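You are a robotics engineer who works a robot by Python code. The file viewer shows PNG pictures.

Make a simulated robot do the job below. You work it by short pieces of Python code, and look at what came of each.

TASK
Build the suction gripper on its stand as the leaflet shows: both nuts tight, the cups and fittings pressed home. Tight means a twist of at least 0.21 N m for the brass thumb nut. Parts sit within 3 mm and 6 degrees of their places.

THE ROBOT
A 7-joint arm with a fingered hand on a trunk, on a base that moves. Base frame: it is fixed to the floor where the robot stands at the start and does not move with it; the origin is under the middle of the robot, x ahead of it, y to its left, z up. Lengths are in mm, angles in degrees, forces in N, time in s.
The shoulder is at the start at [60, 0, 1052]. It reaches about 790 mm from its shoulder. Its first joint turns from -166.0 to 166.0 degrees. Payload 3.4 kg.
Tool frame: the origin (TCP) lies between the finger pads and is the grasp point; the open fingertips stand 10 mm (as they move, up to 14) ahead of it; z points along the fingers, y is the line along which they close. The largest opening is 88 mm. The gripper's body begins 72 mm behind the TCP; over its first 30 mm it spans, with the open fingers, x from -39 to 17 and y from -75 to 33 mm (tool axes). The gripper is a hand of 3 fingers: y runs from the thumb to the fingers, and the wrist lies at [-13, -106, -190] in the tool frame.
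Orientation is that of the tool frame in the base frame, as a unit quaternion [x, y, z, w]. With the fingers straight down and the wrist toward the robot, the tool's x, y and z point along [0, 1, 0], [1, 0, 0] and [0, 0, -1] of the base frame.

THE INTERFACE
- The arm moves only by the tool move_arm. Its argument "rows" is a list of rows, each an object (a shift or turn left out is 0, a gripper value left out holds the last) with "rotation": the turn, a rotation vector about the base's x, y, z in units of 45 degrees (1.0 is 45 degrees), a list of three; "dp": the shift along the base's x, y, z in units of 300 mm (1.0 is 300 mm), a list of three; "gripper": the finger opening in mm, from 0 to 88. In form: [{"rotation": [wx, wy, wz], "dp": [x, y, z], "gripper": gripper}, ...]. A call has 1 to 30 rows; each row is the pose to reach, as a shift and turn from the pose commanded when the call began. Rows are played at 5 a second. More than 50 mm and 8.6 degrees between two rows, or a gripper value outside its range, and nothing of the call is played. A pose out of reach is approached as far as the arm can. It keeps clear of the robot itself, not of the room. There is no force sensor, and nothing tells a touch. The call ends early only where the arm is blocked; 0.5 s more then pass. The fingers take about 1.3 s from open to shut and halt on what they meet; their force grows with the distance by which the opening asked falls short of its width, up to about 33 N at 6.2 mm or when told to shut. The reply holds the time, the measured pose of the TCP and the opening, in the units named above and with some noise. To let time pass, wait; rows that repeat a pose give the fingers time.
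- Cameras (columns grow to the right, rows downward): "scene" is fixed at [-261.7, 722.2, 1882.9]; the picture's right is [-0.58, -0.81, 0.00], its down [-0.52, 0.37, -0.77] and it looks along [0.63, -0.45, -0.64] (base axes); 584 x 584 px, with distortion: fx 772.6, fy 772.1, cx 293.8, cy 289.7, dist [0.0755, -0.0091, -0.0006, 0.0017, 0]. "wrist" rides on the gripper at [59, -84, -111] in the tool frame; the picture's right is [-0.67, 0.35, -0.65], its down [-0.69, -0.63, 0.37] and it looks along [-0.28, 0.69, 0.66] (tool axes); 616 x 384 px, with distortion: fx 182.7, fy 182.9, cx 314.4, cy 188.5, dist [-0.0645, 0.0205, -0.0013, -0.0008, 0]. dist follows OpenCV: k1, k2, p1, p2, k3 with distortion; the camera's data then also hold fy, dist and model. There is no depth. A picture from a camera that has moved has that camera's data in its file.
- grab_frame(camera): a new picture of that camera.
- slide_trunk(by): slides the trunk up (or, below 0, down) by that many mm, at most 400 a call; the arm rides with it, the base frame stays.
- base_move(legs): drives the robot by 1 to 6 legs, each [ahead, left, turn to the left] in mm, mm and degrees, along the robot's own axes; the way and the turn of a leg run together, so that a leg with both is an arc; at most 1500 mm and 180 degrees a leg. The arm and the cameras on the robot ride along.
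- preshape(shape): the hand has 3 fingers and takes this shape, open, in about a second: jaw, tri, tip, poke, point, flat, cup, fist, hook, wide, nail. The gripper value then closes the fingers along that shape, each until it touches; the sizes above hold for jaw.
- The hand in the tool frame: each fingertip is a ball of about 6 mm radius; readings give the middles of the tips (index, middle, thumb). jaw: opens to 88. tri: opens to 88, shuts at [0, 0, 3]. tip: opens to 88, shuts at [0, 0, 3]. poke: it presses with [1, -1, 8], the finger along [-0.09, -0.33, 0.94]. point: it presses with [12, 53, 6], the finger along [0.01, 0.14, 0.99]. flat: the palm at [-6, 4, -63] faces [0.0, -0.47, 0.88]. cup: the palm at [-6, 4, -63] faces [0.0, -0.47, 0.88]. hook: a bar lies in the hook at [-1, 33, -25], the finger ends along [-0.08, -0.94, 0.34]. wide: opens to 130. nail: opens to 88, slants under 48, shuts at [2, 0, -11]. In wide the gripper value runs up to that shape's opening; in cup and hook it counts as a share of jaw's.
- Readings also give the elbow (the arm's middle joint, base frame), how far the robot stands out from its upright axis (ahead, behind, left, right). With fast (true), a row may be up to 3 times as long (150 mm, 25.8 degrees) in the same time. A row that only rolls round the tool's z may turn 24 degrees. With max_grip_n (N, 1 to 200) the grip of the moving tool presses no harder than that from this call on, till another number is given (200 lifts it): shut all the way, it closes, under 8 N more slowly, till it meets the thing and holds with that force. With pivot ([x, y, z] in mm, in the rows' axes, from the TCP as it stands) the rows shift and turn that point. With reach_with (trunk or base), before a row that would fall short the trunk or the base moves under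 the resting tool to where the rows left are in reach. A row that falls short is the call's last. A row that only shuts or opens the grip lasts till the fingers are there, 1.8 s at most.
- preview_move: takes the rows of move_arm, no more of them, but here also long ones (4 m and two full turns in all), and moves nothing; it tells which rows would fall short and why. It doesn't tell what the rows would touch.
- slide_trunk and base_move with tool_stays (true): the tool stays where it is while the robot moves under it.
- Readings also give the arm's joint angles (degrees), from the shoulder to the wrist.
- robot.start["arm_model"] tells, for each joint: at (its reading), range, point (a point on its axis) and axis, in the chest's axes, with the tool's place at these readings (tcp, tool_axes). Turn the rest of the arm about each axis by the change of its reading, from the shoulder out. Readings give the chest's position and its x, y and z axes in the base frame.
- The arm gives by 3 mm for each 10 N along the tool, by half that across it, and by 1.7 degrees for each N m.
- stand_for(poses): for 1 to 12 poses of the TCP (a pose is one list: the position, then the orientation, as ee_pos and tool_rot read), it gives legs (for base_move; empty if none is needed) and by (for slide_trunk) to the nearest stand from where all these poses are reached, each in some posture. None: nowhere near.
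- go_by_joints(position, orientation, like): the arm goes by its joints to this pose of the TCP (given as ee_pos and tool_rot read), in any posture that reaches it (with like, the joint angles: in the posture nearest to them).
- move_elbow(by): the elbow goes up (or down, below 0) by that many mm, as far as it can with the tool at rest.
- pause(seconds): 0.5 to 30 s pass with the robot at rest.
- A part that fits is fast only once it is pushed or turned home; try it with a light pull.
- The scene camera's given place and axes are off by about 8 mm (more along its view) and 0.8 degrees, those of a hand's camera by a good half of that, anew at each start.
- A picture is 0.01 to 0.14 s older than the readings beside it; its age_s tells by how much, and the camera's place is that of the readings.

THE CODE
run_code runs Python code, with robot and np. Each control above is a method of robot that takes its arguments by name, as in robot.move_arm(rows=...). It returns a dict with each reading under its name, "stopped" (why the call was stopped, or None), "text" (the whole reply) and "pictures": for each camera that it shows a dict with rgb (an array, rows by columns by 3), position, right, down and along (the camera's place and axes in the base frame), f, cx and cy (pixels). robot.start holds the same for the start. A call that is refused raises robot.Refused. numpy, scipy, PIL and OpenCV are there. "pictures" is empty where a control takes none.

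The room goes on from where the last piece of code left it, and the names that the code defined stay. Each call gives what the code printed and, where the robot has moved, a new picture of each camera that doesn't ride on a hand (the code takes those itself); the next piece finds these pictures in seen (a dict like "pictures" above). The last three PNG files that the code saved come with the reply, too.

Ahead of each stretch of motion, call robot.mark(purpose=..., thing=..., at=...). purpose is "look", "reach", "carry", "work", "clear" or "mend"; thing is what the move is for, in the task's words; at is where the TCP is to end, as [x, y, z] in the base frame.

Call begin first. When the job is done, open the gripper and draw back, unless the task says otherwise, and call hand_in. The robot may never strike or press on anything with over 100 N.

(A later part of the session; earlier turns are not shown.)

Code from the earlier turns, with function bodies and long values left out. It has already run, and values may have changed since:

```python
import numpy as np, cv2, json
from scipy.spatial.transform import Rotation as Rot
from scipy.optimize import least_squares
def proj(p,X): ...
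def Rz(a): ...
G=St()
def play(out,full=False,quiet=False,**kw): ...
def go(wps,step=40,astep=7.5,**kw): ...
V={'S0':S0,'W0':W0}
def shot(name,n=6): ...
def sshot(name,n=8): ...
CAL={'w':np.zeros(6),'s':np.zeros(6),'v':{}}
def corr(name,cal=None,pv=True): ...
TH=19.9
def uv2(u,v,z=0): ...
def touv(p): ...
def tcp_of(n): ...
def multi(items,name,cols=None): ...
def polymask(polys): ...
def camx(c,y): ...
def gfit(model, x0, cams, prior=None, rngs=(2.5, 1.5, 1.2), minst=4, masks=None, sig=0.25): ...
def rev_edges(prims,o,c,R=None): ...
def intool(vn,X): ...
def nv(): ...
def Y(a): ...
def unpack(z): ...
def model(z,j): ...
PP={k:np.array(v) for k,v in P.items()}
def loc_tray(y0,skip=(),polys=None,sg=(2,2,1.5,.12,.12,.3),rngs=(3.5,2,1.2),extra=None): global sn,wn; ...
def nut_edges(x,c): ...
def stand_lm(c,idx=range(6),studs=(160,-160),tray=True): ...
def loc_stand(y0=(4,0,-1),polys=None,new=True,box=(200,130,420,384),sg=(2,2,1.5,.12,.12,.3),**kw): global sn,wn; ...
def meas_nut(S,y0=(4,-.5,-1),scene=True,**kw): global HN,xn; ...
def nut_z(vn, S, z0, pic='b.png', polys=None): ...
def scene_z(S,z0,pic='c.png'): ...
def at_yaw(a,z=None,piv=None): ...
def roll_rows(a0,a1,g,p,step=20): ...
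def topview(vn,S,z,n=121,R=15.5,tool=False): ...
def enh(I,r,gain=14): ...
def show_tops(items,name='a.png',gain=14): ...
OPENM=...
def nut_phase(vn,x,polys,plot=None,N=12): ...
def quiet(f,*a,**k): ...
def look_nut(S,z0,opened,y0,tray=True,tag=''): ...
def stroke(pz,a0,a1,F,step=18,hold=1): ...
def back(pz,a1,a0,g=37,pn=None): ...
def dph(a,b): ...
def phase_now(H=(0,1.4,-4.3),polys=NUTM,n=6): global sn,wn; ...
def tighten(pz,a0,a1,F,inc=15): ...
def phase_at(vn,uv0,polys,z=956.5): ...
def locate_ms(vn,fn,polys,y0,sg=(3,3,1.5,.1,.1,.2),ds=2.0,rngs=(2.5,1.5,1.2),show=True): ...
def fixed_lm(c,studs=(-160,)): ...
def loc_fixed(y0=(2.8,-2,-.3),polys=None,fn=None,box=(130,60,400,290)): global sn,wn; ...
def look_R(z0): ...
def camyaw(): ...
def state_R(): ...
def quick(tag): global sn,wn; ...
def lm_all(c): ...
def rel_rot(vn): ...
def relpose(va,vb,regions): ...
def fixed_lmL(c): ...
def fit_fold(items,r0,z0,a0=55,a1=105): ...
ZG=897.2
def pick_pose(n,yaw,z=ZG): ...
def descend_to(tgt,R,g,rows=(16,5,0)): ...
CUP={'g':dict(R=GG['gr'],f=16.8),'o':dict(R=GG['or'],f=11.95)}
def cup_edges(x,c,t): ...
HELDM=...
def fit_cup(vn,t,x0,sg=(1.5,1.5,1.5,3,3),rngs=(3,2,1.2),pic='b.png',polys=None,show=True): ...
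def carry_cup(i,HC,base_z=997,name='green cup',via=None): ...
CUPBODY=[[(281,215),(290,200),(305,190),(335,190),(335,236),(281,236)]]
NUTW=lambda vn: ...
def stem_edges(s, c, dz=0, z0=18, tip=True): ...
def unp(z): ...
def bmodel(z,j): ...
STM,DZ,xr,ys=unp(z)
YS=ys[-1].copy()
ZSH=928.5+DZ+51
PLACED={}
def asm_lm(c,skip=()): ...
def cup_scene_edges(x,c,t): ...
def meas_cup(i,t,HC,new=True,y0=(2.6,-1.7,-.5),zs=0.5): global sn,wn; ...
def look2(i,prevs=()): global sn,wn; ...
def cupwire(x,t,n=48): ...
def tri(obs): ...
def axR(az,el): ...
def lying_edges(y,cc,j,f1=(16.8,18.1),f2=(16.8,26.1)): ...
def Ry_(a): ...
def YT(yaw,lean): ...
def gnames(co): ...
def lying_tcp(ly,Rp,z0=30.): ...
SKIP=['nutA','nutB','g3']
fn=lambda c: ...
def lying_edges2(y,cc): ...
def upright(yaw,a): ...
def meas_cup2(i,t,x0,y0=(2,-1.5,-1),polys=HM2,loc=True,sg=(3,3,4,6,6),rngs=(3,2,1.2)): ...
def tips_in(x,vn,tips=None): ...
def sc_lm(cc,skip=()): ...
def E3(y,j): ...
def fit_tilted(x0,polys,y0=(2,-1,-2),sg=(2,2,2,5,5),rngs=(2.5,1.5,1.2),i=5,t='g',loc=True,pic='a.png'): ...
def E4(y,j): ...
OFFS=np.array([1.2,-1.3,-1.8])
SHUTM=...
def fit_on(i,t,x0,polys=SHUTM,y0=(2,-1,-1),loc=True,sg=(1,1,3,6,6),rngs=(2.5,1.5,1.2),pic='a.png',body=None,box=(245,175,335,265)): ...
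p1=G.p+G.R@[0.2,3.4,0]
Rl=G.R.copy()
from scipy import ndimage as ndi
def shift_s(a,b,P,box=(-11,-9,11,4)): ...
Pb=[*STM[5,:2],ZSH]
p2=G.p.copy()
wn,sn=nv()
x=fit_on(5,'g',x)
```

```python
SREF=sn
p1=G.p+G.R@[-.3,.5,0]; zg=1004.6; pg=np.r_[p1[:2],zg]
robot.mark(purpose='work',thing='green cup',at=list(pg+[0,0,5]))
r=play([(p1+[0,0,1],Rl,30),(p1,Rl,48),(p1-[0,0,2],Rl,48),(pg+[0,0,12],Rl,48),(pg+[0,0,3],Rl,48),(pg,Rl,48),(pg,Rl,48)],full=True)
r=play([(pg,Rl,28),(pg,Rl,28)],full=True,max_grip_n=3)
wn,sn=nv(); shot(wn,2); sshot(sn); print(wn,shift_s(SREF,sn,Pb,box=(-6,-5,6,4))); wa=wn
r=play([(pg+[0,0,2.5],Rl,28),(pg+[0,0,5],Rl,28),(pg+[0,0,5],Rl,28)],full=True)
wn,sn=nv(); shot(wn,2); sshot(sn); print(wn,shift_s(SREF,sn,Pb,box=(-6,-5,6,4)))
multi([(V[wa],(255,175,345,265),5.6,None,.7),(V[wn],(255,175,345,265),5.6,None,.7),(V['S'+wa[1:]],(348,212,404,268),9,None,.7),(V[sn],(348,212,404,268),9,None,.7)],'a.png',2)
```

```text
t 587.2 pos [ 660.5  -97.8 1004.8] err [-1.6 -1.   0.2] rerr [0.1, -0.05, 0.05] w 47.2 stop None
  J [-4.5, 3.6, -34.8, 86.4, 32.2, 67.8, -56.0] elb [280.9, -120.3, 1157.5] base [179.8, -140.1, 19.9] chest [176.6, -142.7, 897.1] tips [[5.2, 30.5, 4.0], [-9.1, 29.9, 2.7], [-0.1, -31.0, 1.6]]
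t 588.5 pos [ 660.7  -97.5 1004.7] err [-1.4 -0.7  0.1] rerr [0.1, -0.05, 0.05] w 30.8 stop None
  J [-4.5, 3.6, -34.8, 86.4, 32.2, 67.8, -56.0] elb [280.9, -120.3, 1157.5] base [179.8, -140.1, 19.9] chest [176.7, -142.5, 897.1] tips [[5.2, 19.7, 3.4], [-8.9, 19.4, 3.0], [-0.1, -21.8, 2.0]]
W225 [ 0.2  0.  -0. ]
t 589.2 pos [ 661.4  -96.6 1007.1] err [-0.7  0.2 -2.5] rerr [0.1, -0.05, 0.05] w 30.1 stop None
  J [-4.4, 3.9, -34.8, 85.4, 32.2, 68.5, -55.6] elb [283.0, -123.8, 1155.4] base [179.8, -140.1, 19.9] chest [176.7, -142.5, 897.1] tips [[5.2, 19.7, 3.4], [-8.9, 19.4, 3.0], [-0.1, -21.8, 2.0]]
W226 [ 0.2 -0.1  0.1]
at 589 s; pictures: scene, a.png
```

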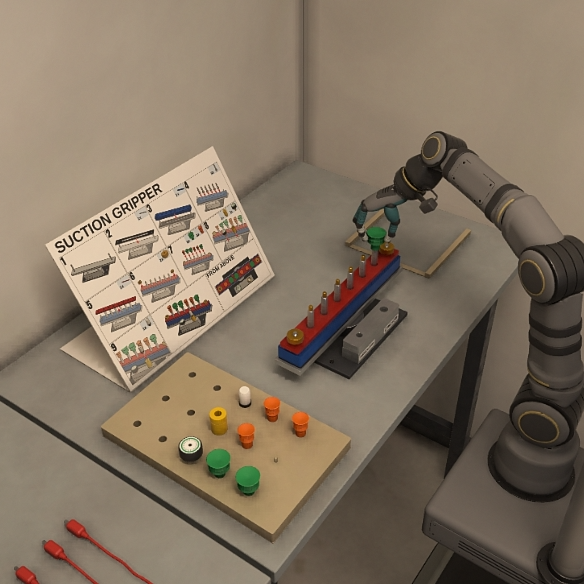

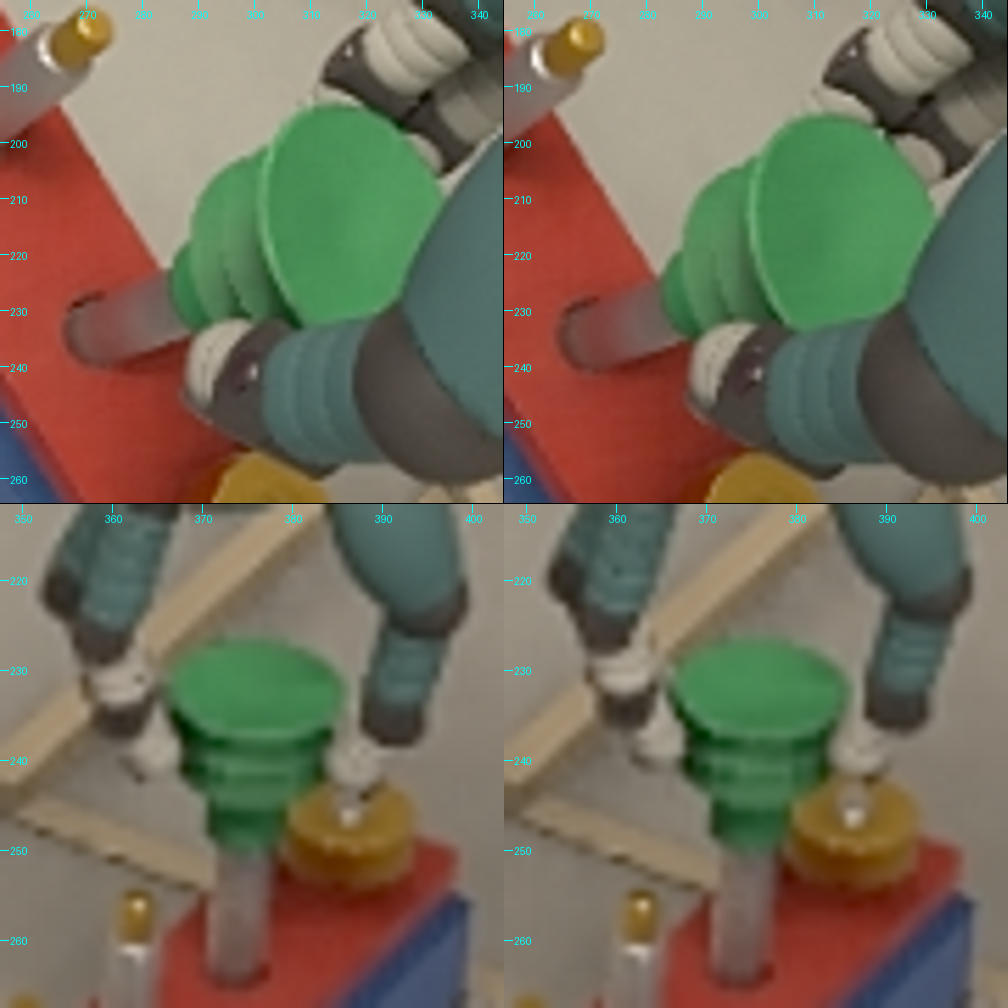

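```python
OPN={'g':48,'o':38}; GRP={'g':28,'o':17.5}; NAME={'g':'green cup','o':'orange cup'}; OFFT=np.array([1.5,-2.0,-2.6])
def leave_to_tray(n,t_prev,y0=(3,-1,-1)):
    p=G.p.copy(); R=G.R; g0=OPN[t_prev]; u0,v0,_=touv(p); t=n[0]
    robot.mark(purpose='clear',thing=NAME[t_prev],at=[p[0],p[1],1040])
    r=play([(p,R,g0),(p+[0,0,8],R,g0),(np.r_[p[:2],1028],R,g0)],quiet=True,max_grip_n=4)
    tgt,Rt=pick_pose(n,50,ZG); ph=tgt-OFFT+[0,0,32]; u1,v1,_=touv(ph)
    robot.mark(purpose='reach',thing=NAME[t],at=list(tgt))
    y_=camyaw_cmd()
    wp=[(uv2(u0-14,v0+8,1046),Y(y_+2),g0),(uv2(u0-60,v0+(v1-v0)*.22,1040),Y(y_+(50-y_)*.3),OPN[t]),(uv2(u1+10,v1-45,965),Y(48),OPN[t]),(ph+[0,0,6],Rt,OPN[t]),(ph,Rt,OPN[t]),(ph,Rt,OPN[t])]
    r=go(wp,step=44,full=True)
    loc_tray(y0,SKIP,polys=OPENM); return tgt,Rt
def camyaw_cmd(): return np.degrees(np.arctan2(G.R[1,1],G.R[0,1]))-TH
print(ZG,camyaw_cmd())
tgt,Rt=leave_to_tray('o3','g')
```

```text
897.2 20.0
t 594.7 pos [435.4 238.  932. ] err [-0.5 -1.7  0.2] rerr [0.0, 0.0, -0.29] w 37.6 stop None
  J [-28.4, -6.9, 6.4, 110.4, 14.7, 41.2, -22.6] elb [231.5, -119.9, 1160.4] base [179.8, -140.1, 19.9] chest [175.6, -142.1, 898.8] tips [[5.5, 23.6, 4.0], [-9.1, 25.2, 3.2], [0.4, -26.2, 1.8]]
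W227
loc W227 [ 1.85 -1.01 -0.44 -0.09 -0.09 -0.07] [0.3  0.22 0.28 0.06 0.07 0.06] [(144, 0.12)] tcp-cmd [ 1.12 -1.93 -1.26] [-0.02 -0.15 -0.25]
at 595 s; pictures: scene, a.png
```

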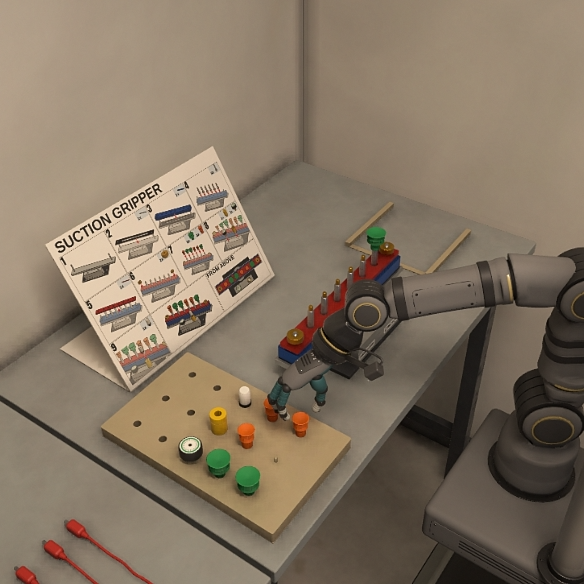

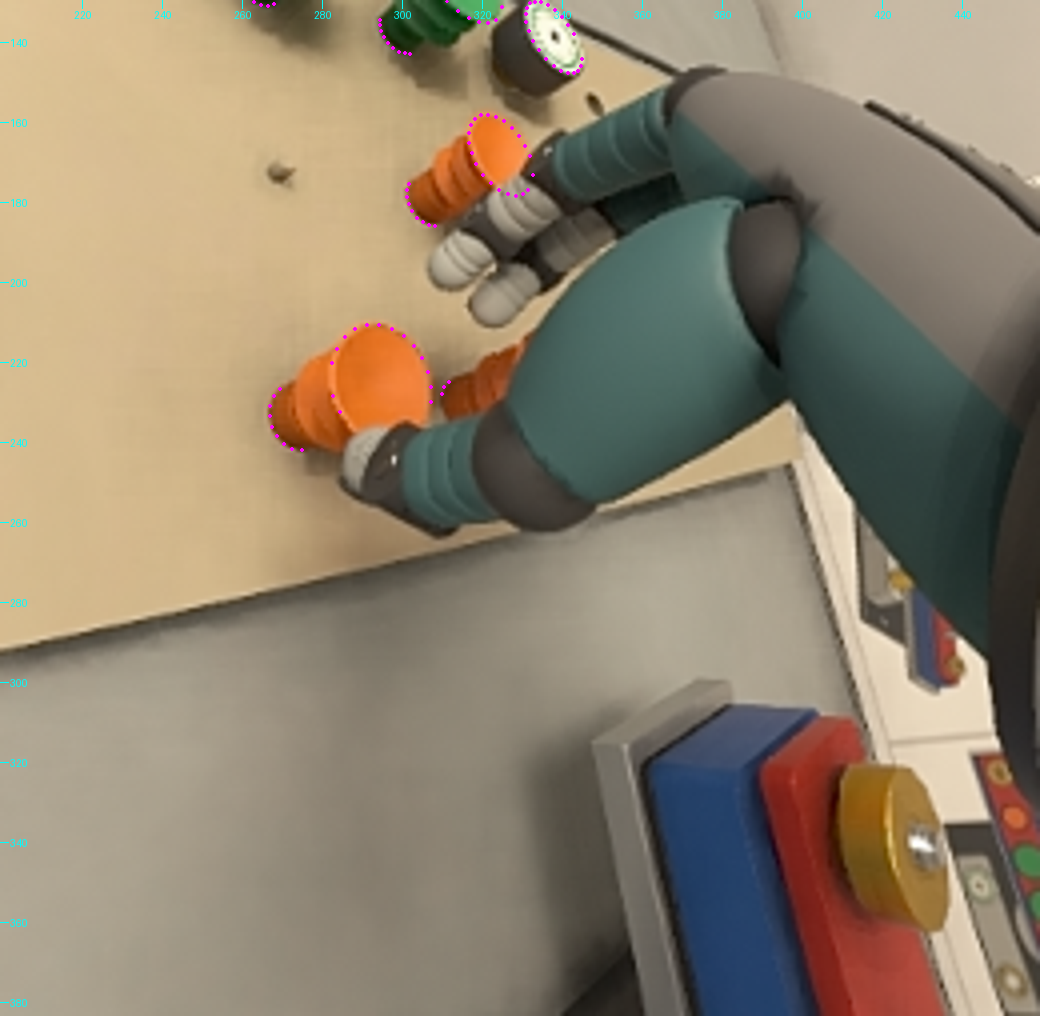

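```python
def pick_cup(n,tgt,Rt):
    t=n[0]
    p=descend_to(tgt,Rt,OPN[t],rows=(20,7,1,0))
    r=play([(p,Rt,GRP[t]),(p,Rt,GRP[t])],full=True,max_grip_n=4)
    SKIP.append(n)
    loc_tray(CAL['v'][wn][:3],SKIP,polys=list(HELDM)+CUPBODY)
    x,HC=fit_cup(wn,t,[*PP[n],872.1,0,0],sg=(1,1,.5,2,2))
    print(tips_in(x,wn)); return x,HC
x,HC=pick_cup('o3',tgt,Rt)
```

```text
t 597.2 pos [435.4 238.1 896.7] err [-0.8 -1.5 -1.8] rerr [0.0, 0.0, -0.29] w 21.2 stop None
  J [-28.7, -5.7, 6.3, 115.6, 16.5, 35.1, -25.0] elb [239.1, -114.5, 1161.7] base [179.8, -140.1, 19.9] chest [175.6, -142.1, 898.8] tips [[5.4, 15.9, 2.8], [-9.0, 16.6, 2.3], [-0.4, -17.7, 1.9]]
W228
loc W228 [ 2.02 -2.58 -0.04  0.01  0.01  0.06] [0.42 0.33 0.3  0.07 0.07 0.1 ] [(114, 0.1)] tcp-cmd [ 0.51 -3.21 -1.95] [ 0.08  0.01 -0.15]
cup [439.84 238.18 872.69   0.73  -0.6 ] [0.25 0.25 0.4  0.34 0.21] [(41, 0.12)] base in tool [-2.3   2.73 23.82] axis in tool [ 0.34 -0.82]
[[  16.7   20.9   95.5]
 [  17.3   21.3   45.4]
 [  18.6   22.2 -114.8]]
at 597 s; pictures: scene, a.png, b.png
```

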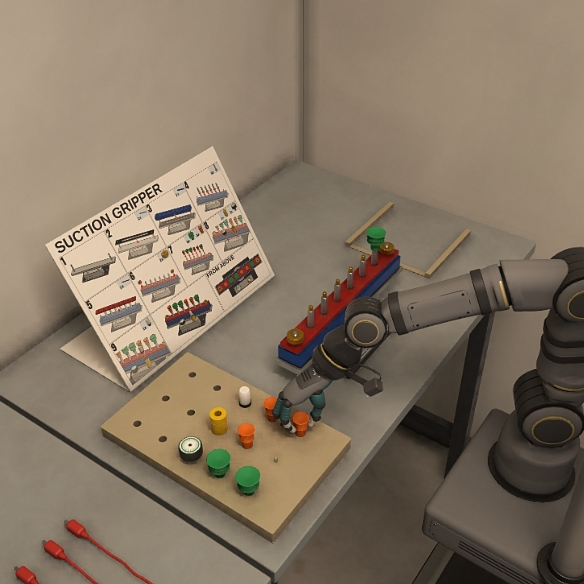

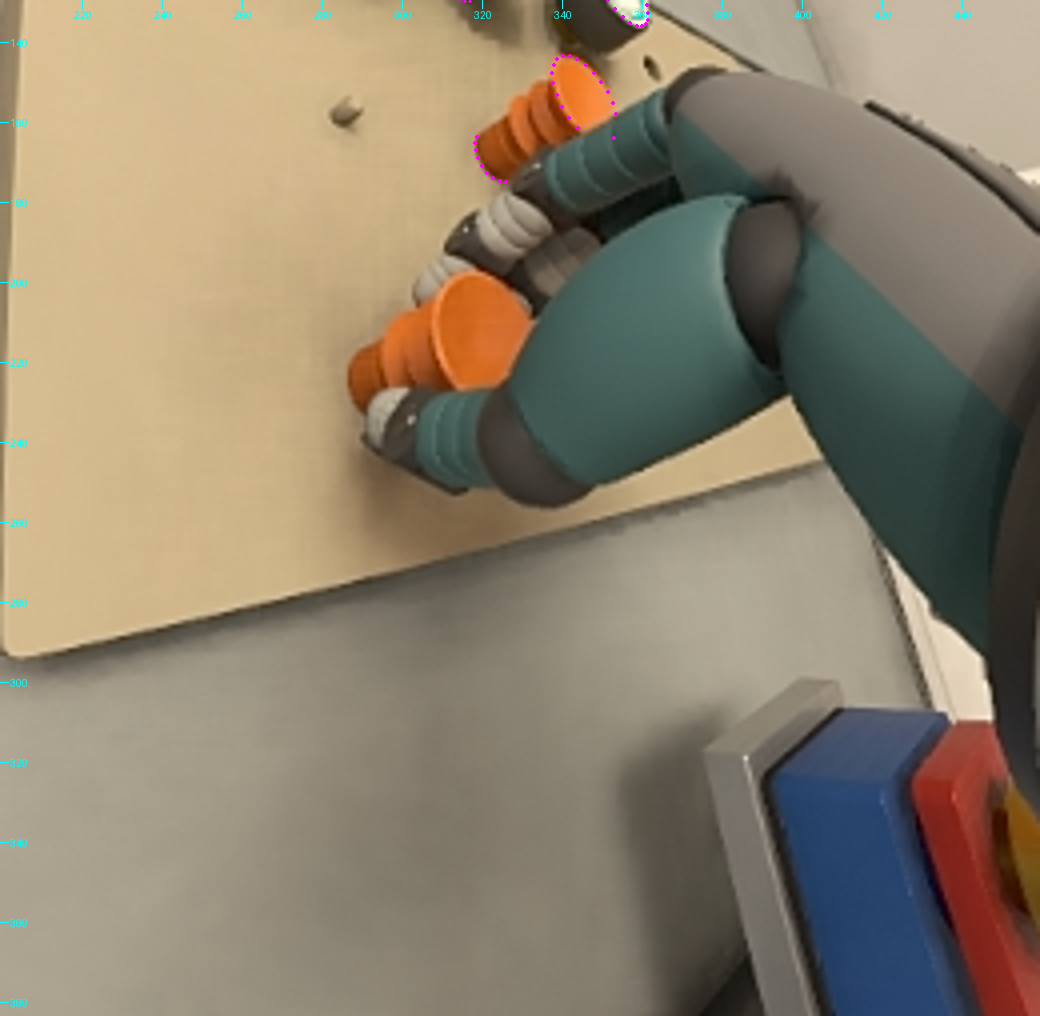

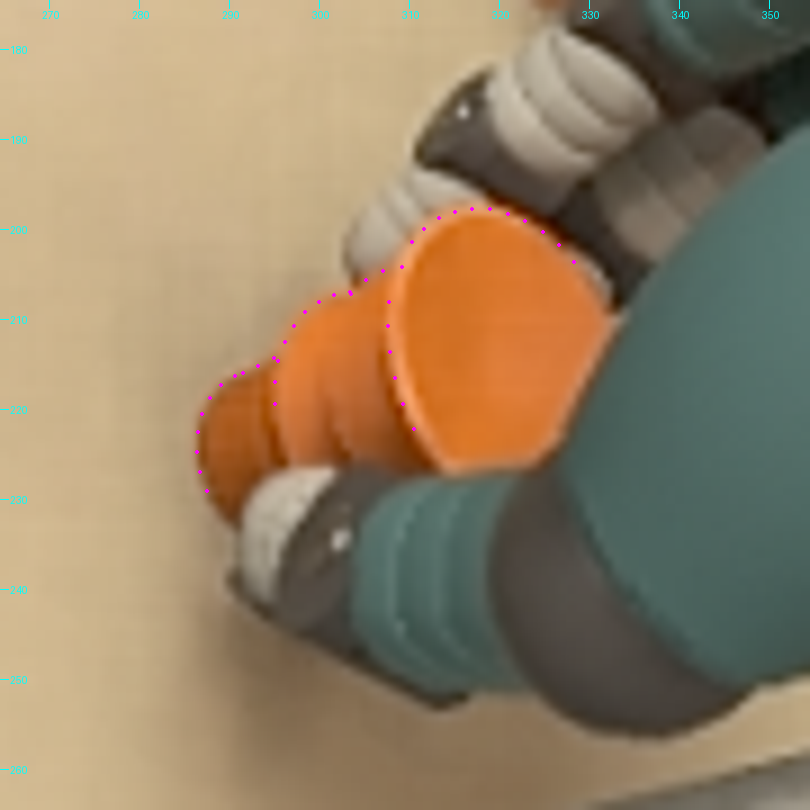

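```python
def carry_cup2(i,t,HC,base_z=993.5,yaw=30):
    g=GRP[t]; R2=Y(yaw); p2=np.array([*STM[i,:2],base_z])-R2@HC[0]-OFFS
    robot.mark(purpose='carry',thing=NAME[t],at=list(p2-[0,0,11]))
    p=G.p.copy(); R=G.R; u0,v0,_=touv(p); u2,v2,_=touv(p2)
    wp=[(p+[0,0,4],R,g),(p+[0,0,16],R,g),(p+[0,0,50],R,g)]
    vm=max(min(v0-40,20),v2+75); s_=(v0-vm)/(v0-v2)
    wp+=[(uv2(u0+(u2-u0)*s_*.8,vm,1020),Y(50+(yaw-50)*s_),g)]
    wp+=[(p2+Rz(TH)@[-9,30,14],Y(yaw+2),g),(p2+Rz(TH)@[-1.5,6,7],R2,g),(p2+[0,0,2],R2,g),(p2,R2,g),(p2,R2,g)]
    return go(wp,step=40,full=True)
r=carry_cup2(4,'o',HC)
x,HC=meas_cup(4,'o',HC,y0=(2.2,-1.5,-.5),zs=1.0); print(tips_in(x,wn))
```

```text
t 600.8 pos [ 644.3  -54.9 1018. ] err [ 0.4 -0.2 -1.1] rerr [0.43, -0.16, -0.03] w 21.5 stop None
  J [-5.2, 2.7, -30.1, 84.7, 32.8, 72.2, -58.9] elb [277.6, -120.0, 1158.6] base [179.8, -140.1, 19.9] chest [175.8, -142.4, 898.8] tips [[4.7, 14.8, 3.6], [-9.2, 15.7, 2.8], [-0.2, -15.5, 2.1]]
W229
loc W229 [ 2.43 -0.88 -1.08  0.02  0.07 -0.03] [0.16 0.15 0.09] [(310, 0.1)] tcp-cmd [ 1.93 -1.61 -1.9 ] [ 0.47  0.06 -0.02]
wrist base-stem [ 0.2  -0.03] base above shoulder 15.96 tilt [ 1.86 -0.17] [(40, 0.12)] in tool [-1.84  2.48 22.8 ]
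both  base-stem [-0.03 -0.22] base above shoulder 16.42 tilt [ 1.68 -0.49] [(39, 0.12), (53, 0.2)] in tool [-1.79  2.19 22.33]
[[  15.9   18.4   73.2]
 [  17.3   19.2   23.8]
 [  15.7   20.6 -135.3]]
at 601 s; pictures: scene, b.png
```

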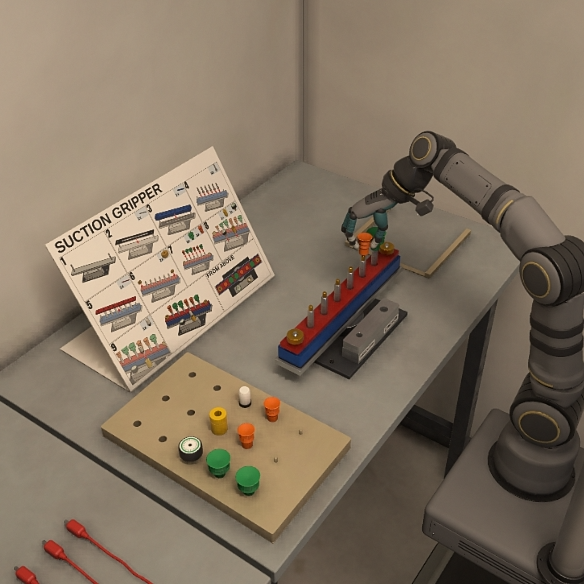

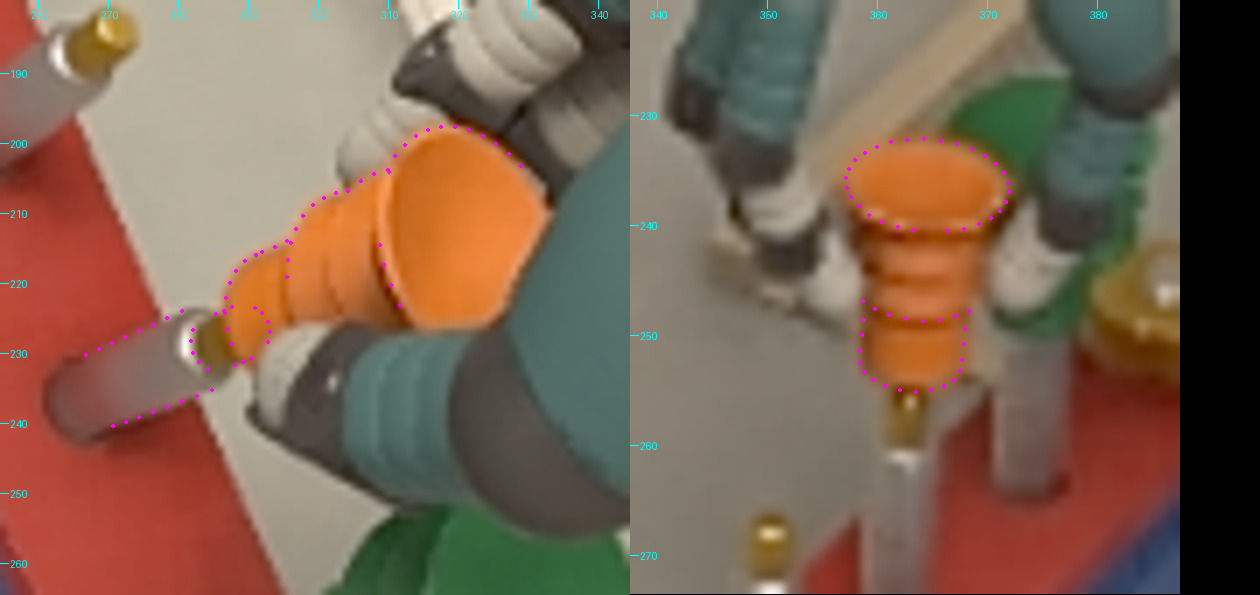

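```python
def set_cup(i,t,x,left=3.0):
    g=GRP[t]; R=G.R.copy(); d=x[2]-ZSH-left; p=G.p+np.r_[STM[i,:2]-x[:2],0]
    hs=[h for h in(d-10,d-7,d-4.5,d-2,d,d) if h>0.5]
    r=play([(p-[0,0,h],R,g) for h in hs]+[(p-[0,0,d],R,OPN[t])],full=True)
    return r
r=set_cup(4,'o',x)
wn,sn=nv(); shot(wn); sshot(sn); print(wn)
x=fit_on(4,'o',[*STM[4,:2],980.5,0,0],polys=OPENM,body=CUPBODY+[[(280,255),(360,245),(360,320),(280,320)]],box=(255,175,345,265))
```

```text
t 603.2 pos [ 642.5  -55.5 1004.9] err [-1.4 -1.  -0.8] rerr [0.22, -0.08, -0.03] w 35.9 stop None
  J [-5.2, 2.1, -29.9, 87.7, 32.9, 70.0, -60.1] elb [275.1, -122.9, 1156.6] base [179.8, -140.1, 19.9] chest [175.8, -142.4, 898.8] tips [[5.6, 23.7, 4.0], [-8.8, 25.2, 3.0], [-0.2, -25.5, 1.3]]
W230
loc W230 [ 2.31 -1.16  0.62  0.01  0.17 -0.01] [0.15 0.13 0.09] [(304, 0.1)] tcp-cmd [ 1.25 -2.07 -1.72] [0.41 0.02 0.02]
base-stem [ 0.67 -0.27] above shoulder 0.99 tilt [ 0.19 -0.56] sd [0.13 0.14 0.13 0.26 0.2 ] [(44, 0.11), (48, 0.11)] 
 top in tool [ -2.3    3.07 -12.69]
at 603 s; pictures: scene, a.png
```

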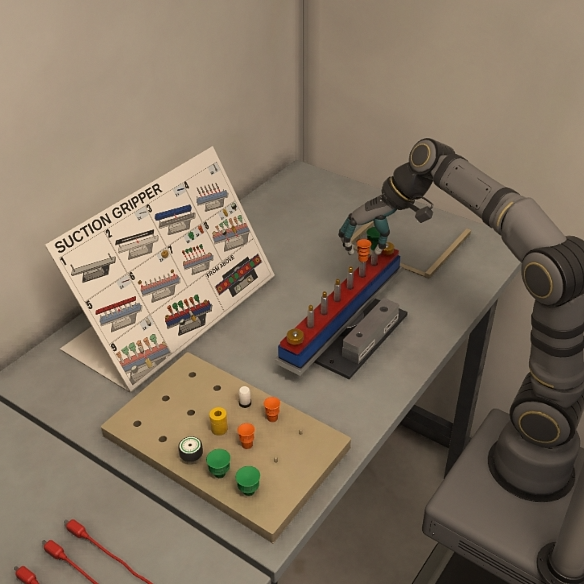

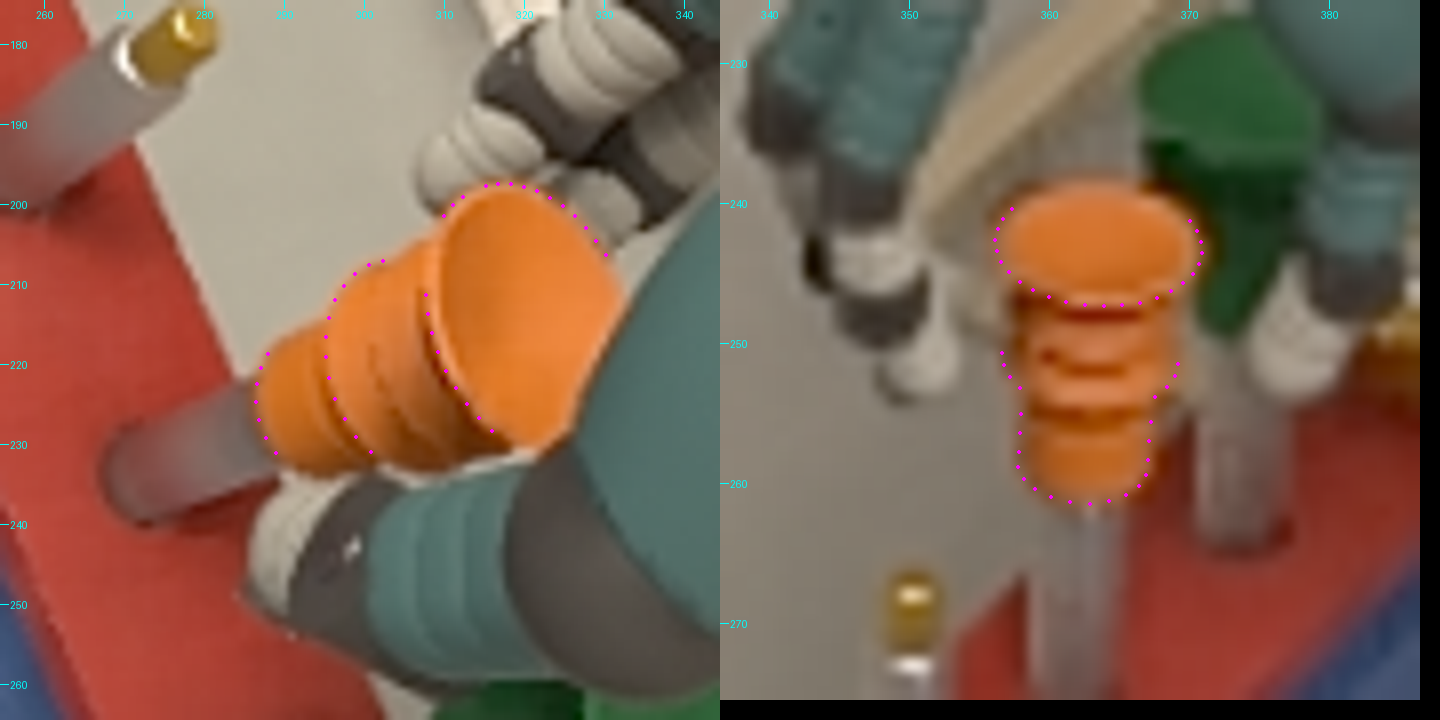

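```python
PCC=np.array([-1.9,1.6,0.])
def press_top(top,over=6.5,name='cup',clear=5.5,g_open=None):
    # top: world point (camera frame) of the part's top centre; uses the located view wn
    R=G.R.copy(); tl=intool(wn,top); p=G.p+R@[tl[0]-PCC[0],tl[1]-PCC[1],0]; up=8.8-tl[2]; g=G.g
    robot.mark(purpose='work',thing=name,at=list(p+[0,0,up-over]))
    rows=[(G.p*(1-s_)+p*s_+[0,0,(up+clear)*s_],R,g) for s_ in(.35,.75,1)]+[(p+[0,0,up+clear],R,0)]
    rows+=[(p+[0,0,up+h],R,0) for h in(1,-2.5,-over+1,-over,-over)]
    r=play(rows,full=True,max_grip_n=10); return p,up
PLACED[4]='o'; SB=sn; Pb=[*STM[4,:2],ZSH]
pP,up=press_top(x[:3]+[0,0,37.2],name='orange cup')
wn,sn=nv(); shot(wn,2); sshot(sn); print(wn,shift_s(SB,sn,Pb,box=(-6,-7,6,4)))
multi([(V[wn],(255,175,345,265),7,None,.7),(V[sn],(338,222,388,272),12.5,None,.7)],'a.png',2)
```

```text
t 606.7 pos [ 643.6  -55.5 1025.8] err [-1.9 -2.   5.1] rerr [0.35, -0.37, -0.03] w 0.0 stop None
  J [-4.8, 3.0, -29.8, 83.1, 32.8, 73.2, -58.3] elb [281.5, -119.4, 1155.7] base [179.8, -140.1, 19.9] chest [176.0, -141.8, 897.9] tips [[5.8, 1.6, 3.2], [-9.0, 0.1, 3.7], [0.5, -3.9, 2.5]]
W231 [-0.3  0.5 -1.2]
at 607 s; pictures: scene, a.png
```

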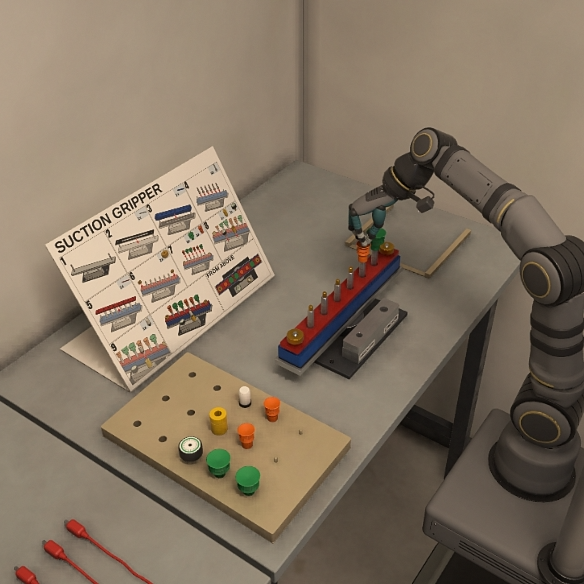

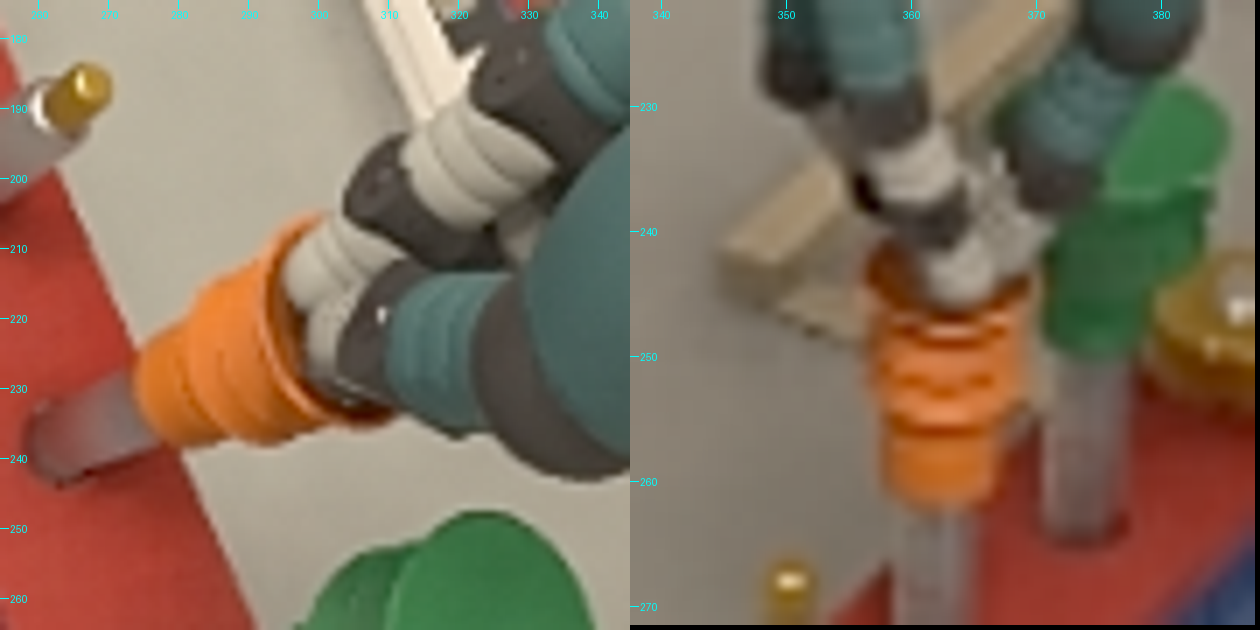

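```python
def pull_check(pP,up,zg,g_open,g_grip,Pb,name,box=(-6,-7,6,4),n=3,ref=None):
    global wn,sn
    R=G.R.copy(); pg=np.r_[pP[:2],zg]; ref=ref or sn
    robot.mark(purpose='work',thing=name,at=list(pg+[0,0,5]))
    top=pP+[0,0,up]
    rows=[(top+[0,0,-1],R,0),(top+[0,0,5],R,0),(top+[0,0,5],R,g_open),(top*.45+pg*.55,R,g_open),(pg+[0,0,2],R,g_open),(pg,R,g_open),(pg,R,g_grip)]
    r=play(rows,full=True,max_grip_n=n); z0=r['ee_pos'][2]
    r=play([(pg+[0,0,3],R,g_grip),(pg+[0,0,6],R,g_grip),(pg+[0,0,6],R,g_grip)],full=True)
    wn,sn=nv(); shot(wn,3); sshot(sn); print(wn,'hand rose %.1f'%(r['ee_pos'][2]-z0),'part shift',shift_s(ref,sn,Pb,box=box))
    cs=camx(corr(sn),YS); u,v=proj(cs,np.array([Pb]))[0].astype(int)
    multi([(V[wn],(255,175,345,265),7,None,.7),(V[sn],(u-25,v-35,u+25,v+15),12.5,None,.7)],'a.png',2)
pull_check(pP,up,1004.2,OPN['o'],GRP['o'],Pb,'orange cup')
```

```text
t 610.2 pos [ 645.2  -53.6 1003.4] err [-0.3 -0.1 -0.8] rerr [0.36, -0.01, -0.03] w 21.0 stop None
  J [-4.8, 2.5, -29.4, 87.6, 33.1, 69.8, -60.1] elb [280.5, -120.5, 1153.1] base [179.8, -140.1, 19.9] chest [176.5, -143.2, 897.6] tips [[4.8, 14.9, 2.7], [-8.8, 13.0, 3.0], [-0.2, -17.8, 1.9]]
t 611.3 pos [ 644.1  -53.  1009.3] err [-1.4  0.5 -0.9] rerr [0.36, -0.01, -0.03] w 19.0 stop None
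  J [-4.8, 2.5, -29.3, 86.6, 32.9, 70.6, -59.5] elb [280.5, -120.5, 1153.1] base [179.8, -140.1, 19.9] chest [176.5, -143.1, 897.6] tips [[4.9, 12.5, 2.8], [-10.0, 13.4, 3.7], [0.3, -16.1, 2.1]]
W232 hand rose 5.9 part shift [ 0.3 -0.   0.1]
at 611 s; pictures: scene, a.png
```

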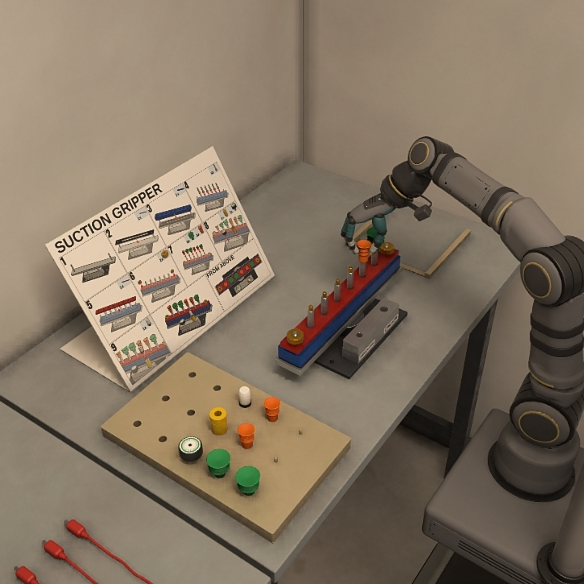

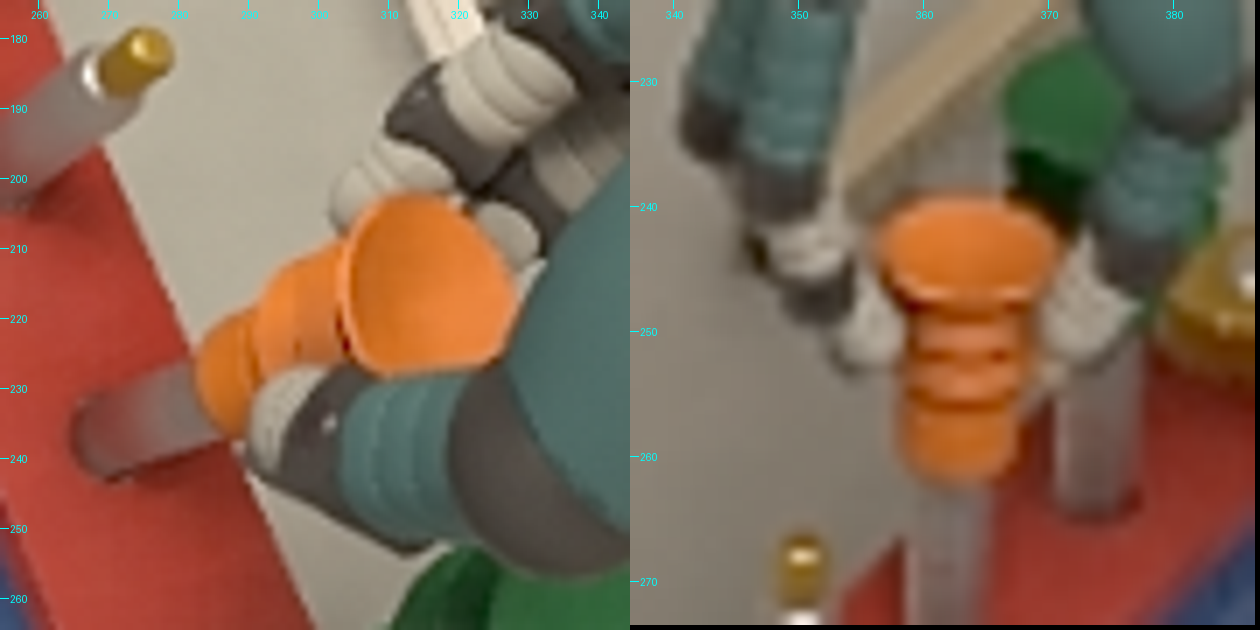

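```python
OFFT=np.array([1.0,-2.4,-2.0]); ZG=897.6
tgt,Rt=leave_to_tray('o2','o',y0=(2,-1.5,-.4))
print('tcp-target',tcp_of(wn)[0]-tgt)
```

```text
t 616.3 pos [490.5 260.2 930.1] err [-0.5  0.1 -1.5] rerr [0.11, -0.02, -0.18] w 37.4 stop None
  J [-26.0, 3.8, 4.1, 99.3, 17.3, 42.7, -29.0] elb [269.2, -87.4, 1156.5] base [179.8, -140.1, 19.9] chest [176.3, -142.8, 897.6] tips [[6.3, 24.9, 3.0], [-10.2, 25.0, 2.9], [-0.5, -25.6, 1.7]]
W233
loc W233 [ 2.76 -2.14 -1.56 -0.07 -0.06 -0.05] [0.32 0.18 0.22 0.06 0.07 0.06] [(144, 0.13)] tcp-cmd [ 1.81 -2.14 -3.07] [ 0.17 -0.15 -0.11]
tcp-target [ 0.8  0.3 30.9]
at 616 s; pictures: scene, a.png
```

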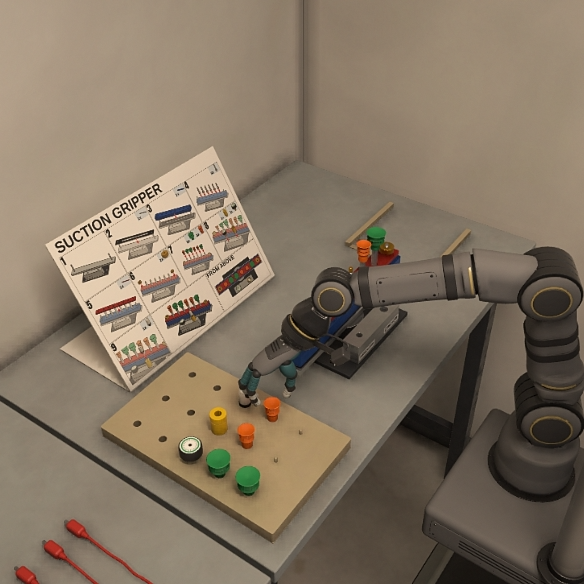

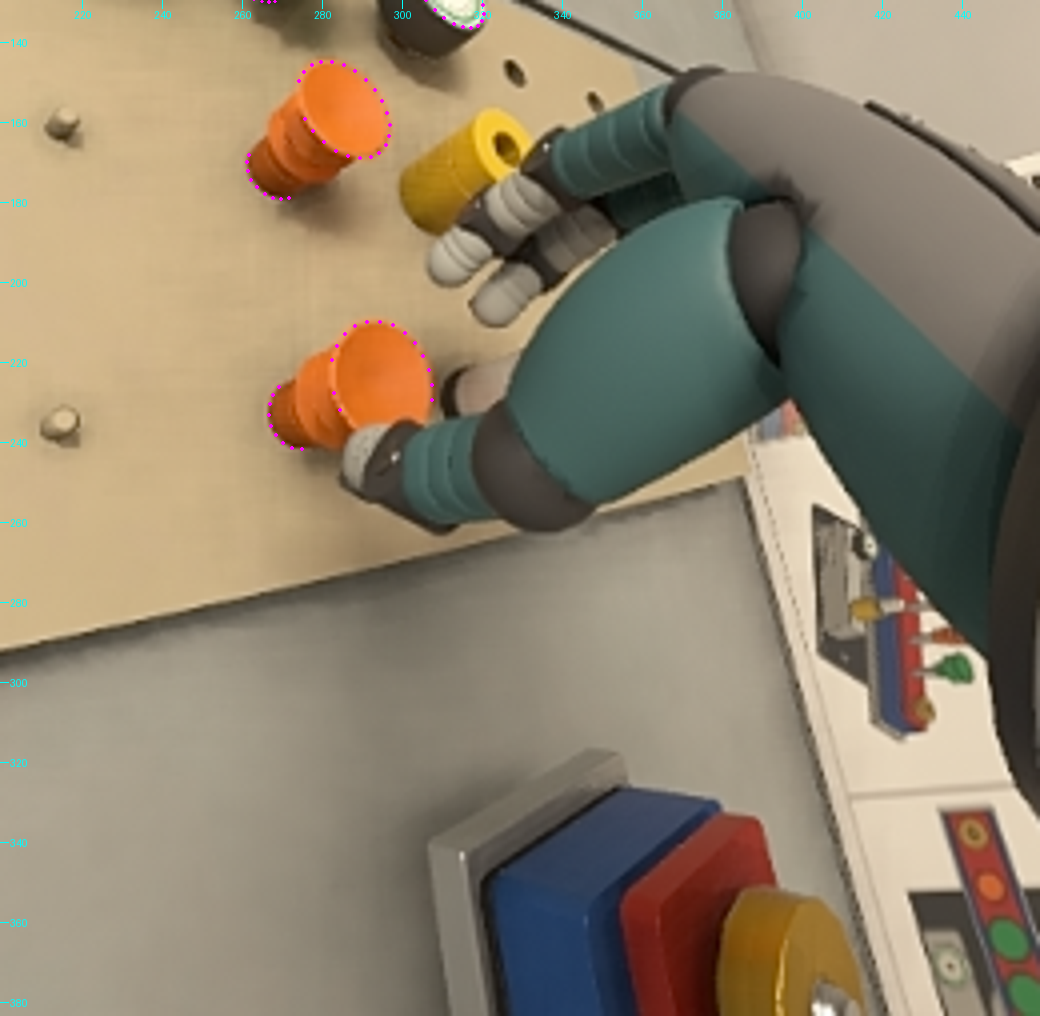

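```python
x,HC=pick_cup('o2',tgt,Rt)
```

```text
t 618.7 pos [488.7 260.3 899.9] err [-1.4  0.5 -0.8] rerr [0.11, -0.02, -0.18] w 21.3 stop None
  J [-25.9, 4.6, 4.5, 103.9, 19.0, 37.4, -31.2] elb [269.7, -81.7, 1154.1] base [179.8, -140.1, 19.9] chest [176.3, -142.8, 897.6] tips [[5.0, 15.4, 3.2], [-10.2, 16.1, 3.0], [-0.4, -17.0, 1.8]]
W234
loc W234 [ 2.76 -2.37 -1.14  0.02 -0.06  0.07] [0.33 0.17 0.23 0.06 0.06 0.08] [(121, 0.13)] tcp-cmd [ 0.77 -1.91 -2.66] [ 0.31 -0.1  -0.08]
cup [494.15 258.86 872.41   0.63   0.95] [0.26 0.25 0.41 0.34 0.23] [(40, 0.13)] base in tool [-2.72  1.83 25.61] axis in tool [-1.1   0.06]
[[  17.1   22.3   97.2]
 [  17.5   22.8   44.9]
 [  17.4   23.8 -118.3]]
at 619 s; pictures: scene, a.png, b.png
```

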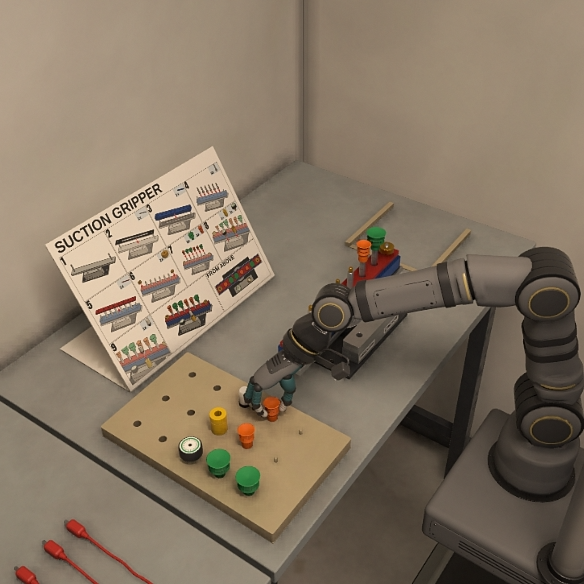

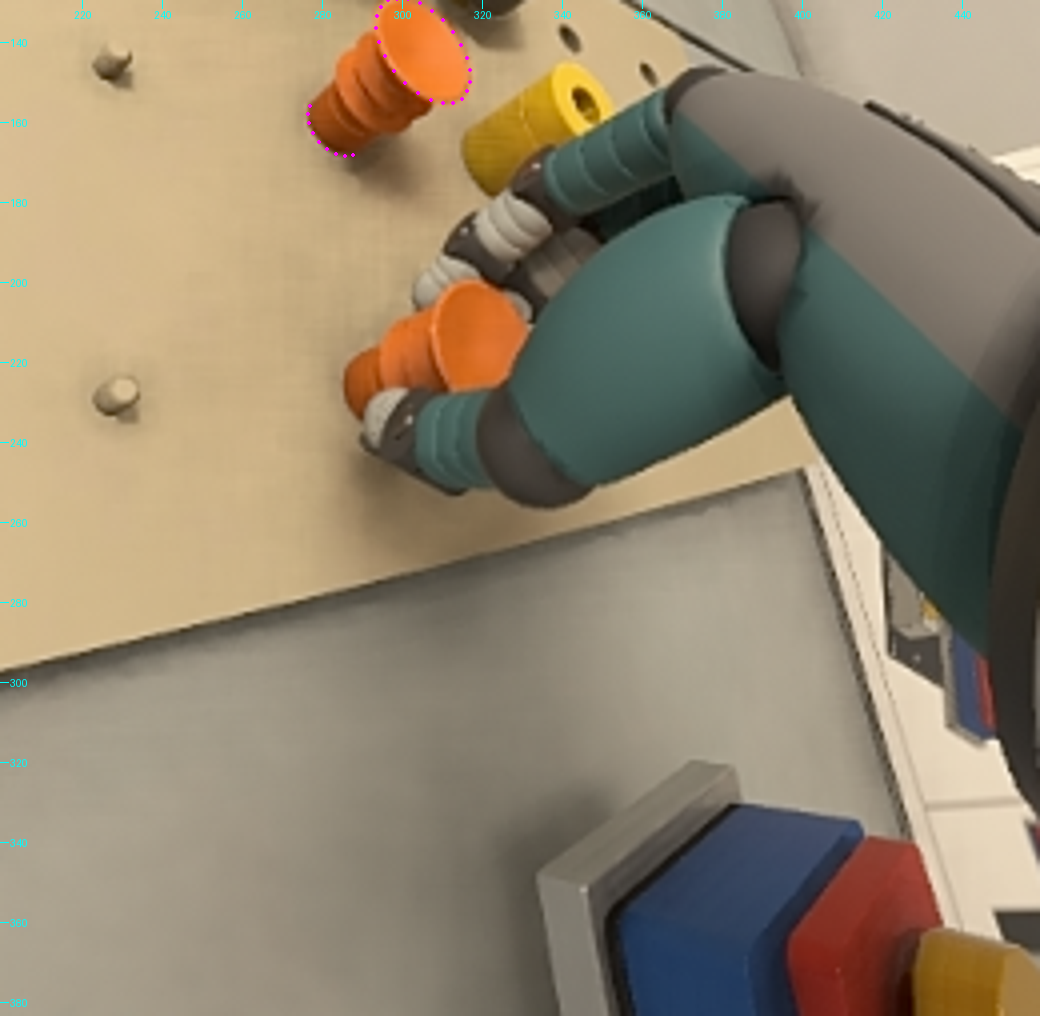

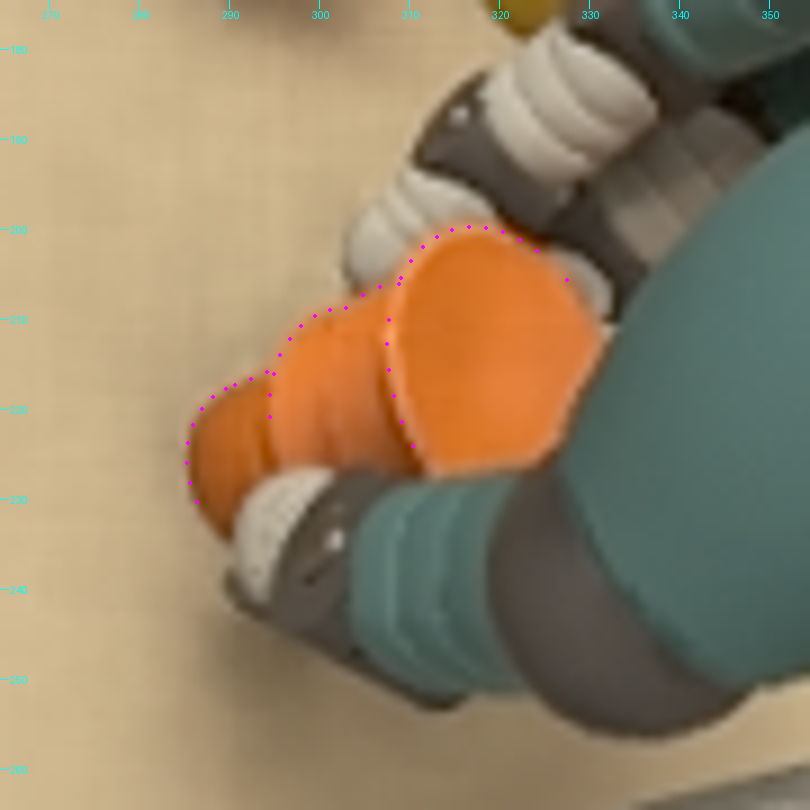

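```python
r=carry_cup2(3,'o',HC)
x,HC=meas_cup(3,'o',HC,y0=(2.2,-1.5,-.5),zs=1.0); print(tips_in(x,wn))
```

```text
t 622.1 pos [ 630.2  -12.3 1022.3] err [ 1.6 -0.5  1.4] rerr [0.31, -0.48, -0.03] w 20.8 stop None
  J [-3.8, -1.0, -20.2, 87.6, 27.8, 68.0, -51.1] elb [265.8, -123.5, 1159.3] base [179.8, -140.1, 19.9] chest [176.4, -143.2, 897.6] tips [[5.0, 15.4, 3.2], [-8.6, 14.3, 2.5], [1.0, -17.2, 2.4]]
W235
loc W235 [ 2.86 -0.85  0.27  0.06  0.13 -0.02] [0.15 0.16 0.08] [(296, 0.1)] tcp-cmd [ 3.55 -2.72  0.2 ] [ 0.14 -0.27 -0.08]
wrist base-stem [ 1.17 -0.96] base above shoulder 17.96 tilt [2.45 2.56] [(33, 0.09)] in tool [-1.47  1.3  24.68]
both  base-stem [ 0.95 -1.14] base above shoulder 17.97 tilt [1.97 2.74] [(34, 0.11), (52, 0.19)] in tool [-1.42  1.02 24.67]
[[  17.4   21.2   75. ]
 [  15.9   22.7   27.2]
 [  17.2   21.9 -141.8]]
at 622 s; pictures: scene, b.png
```

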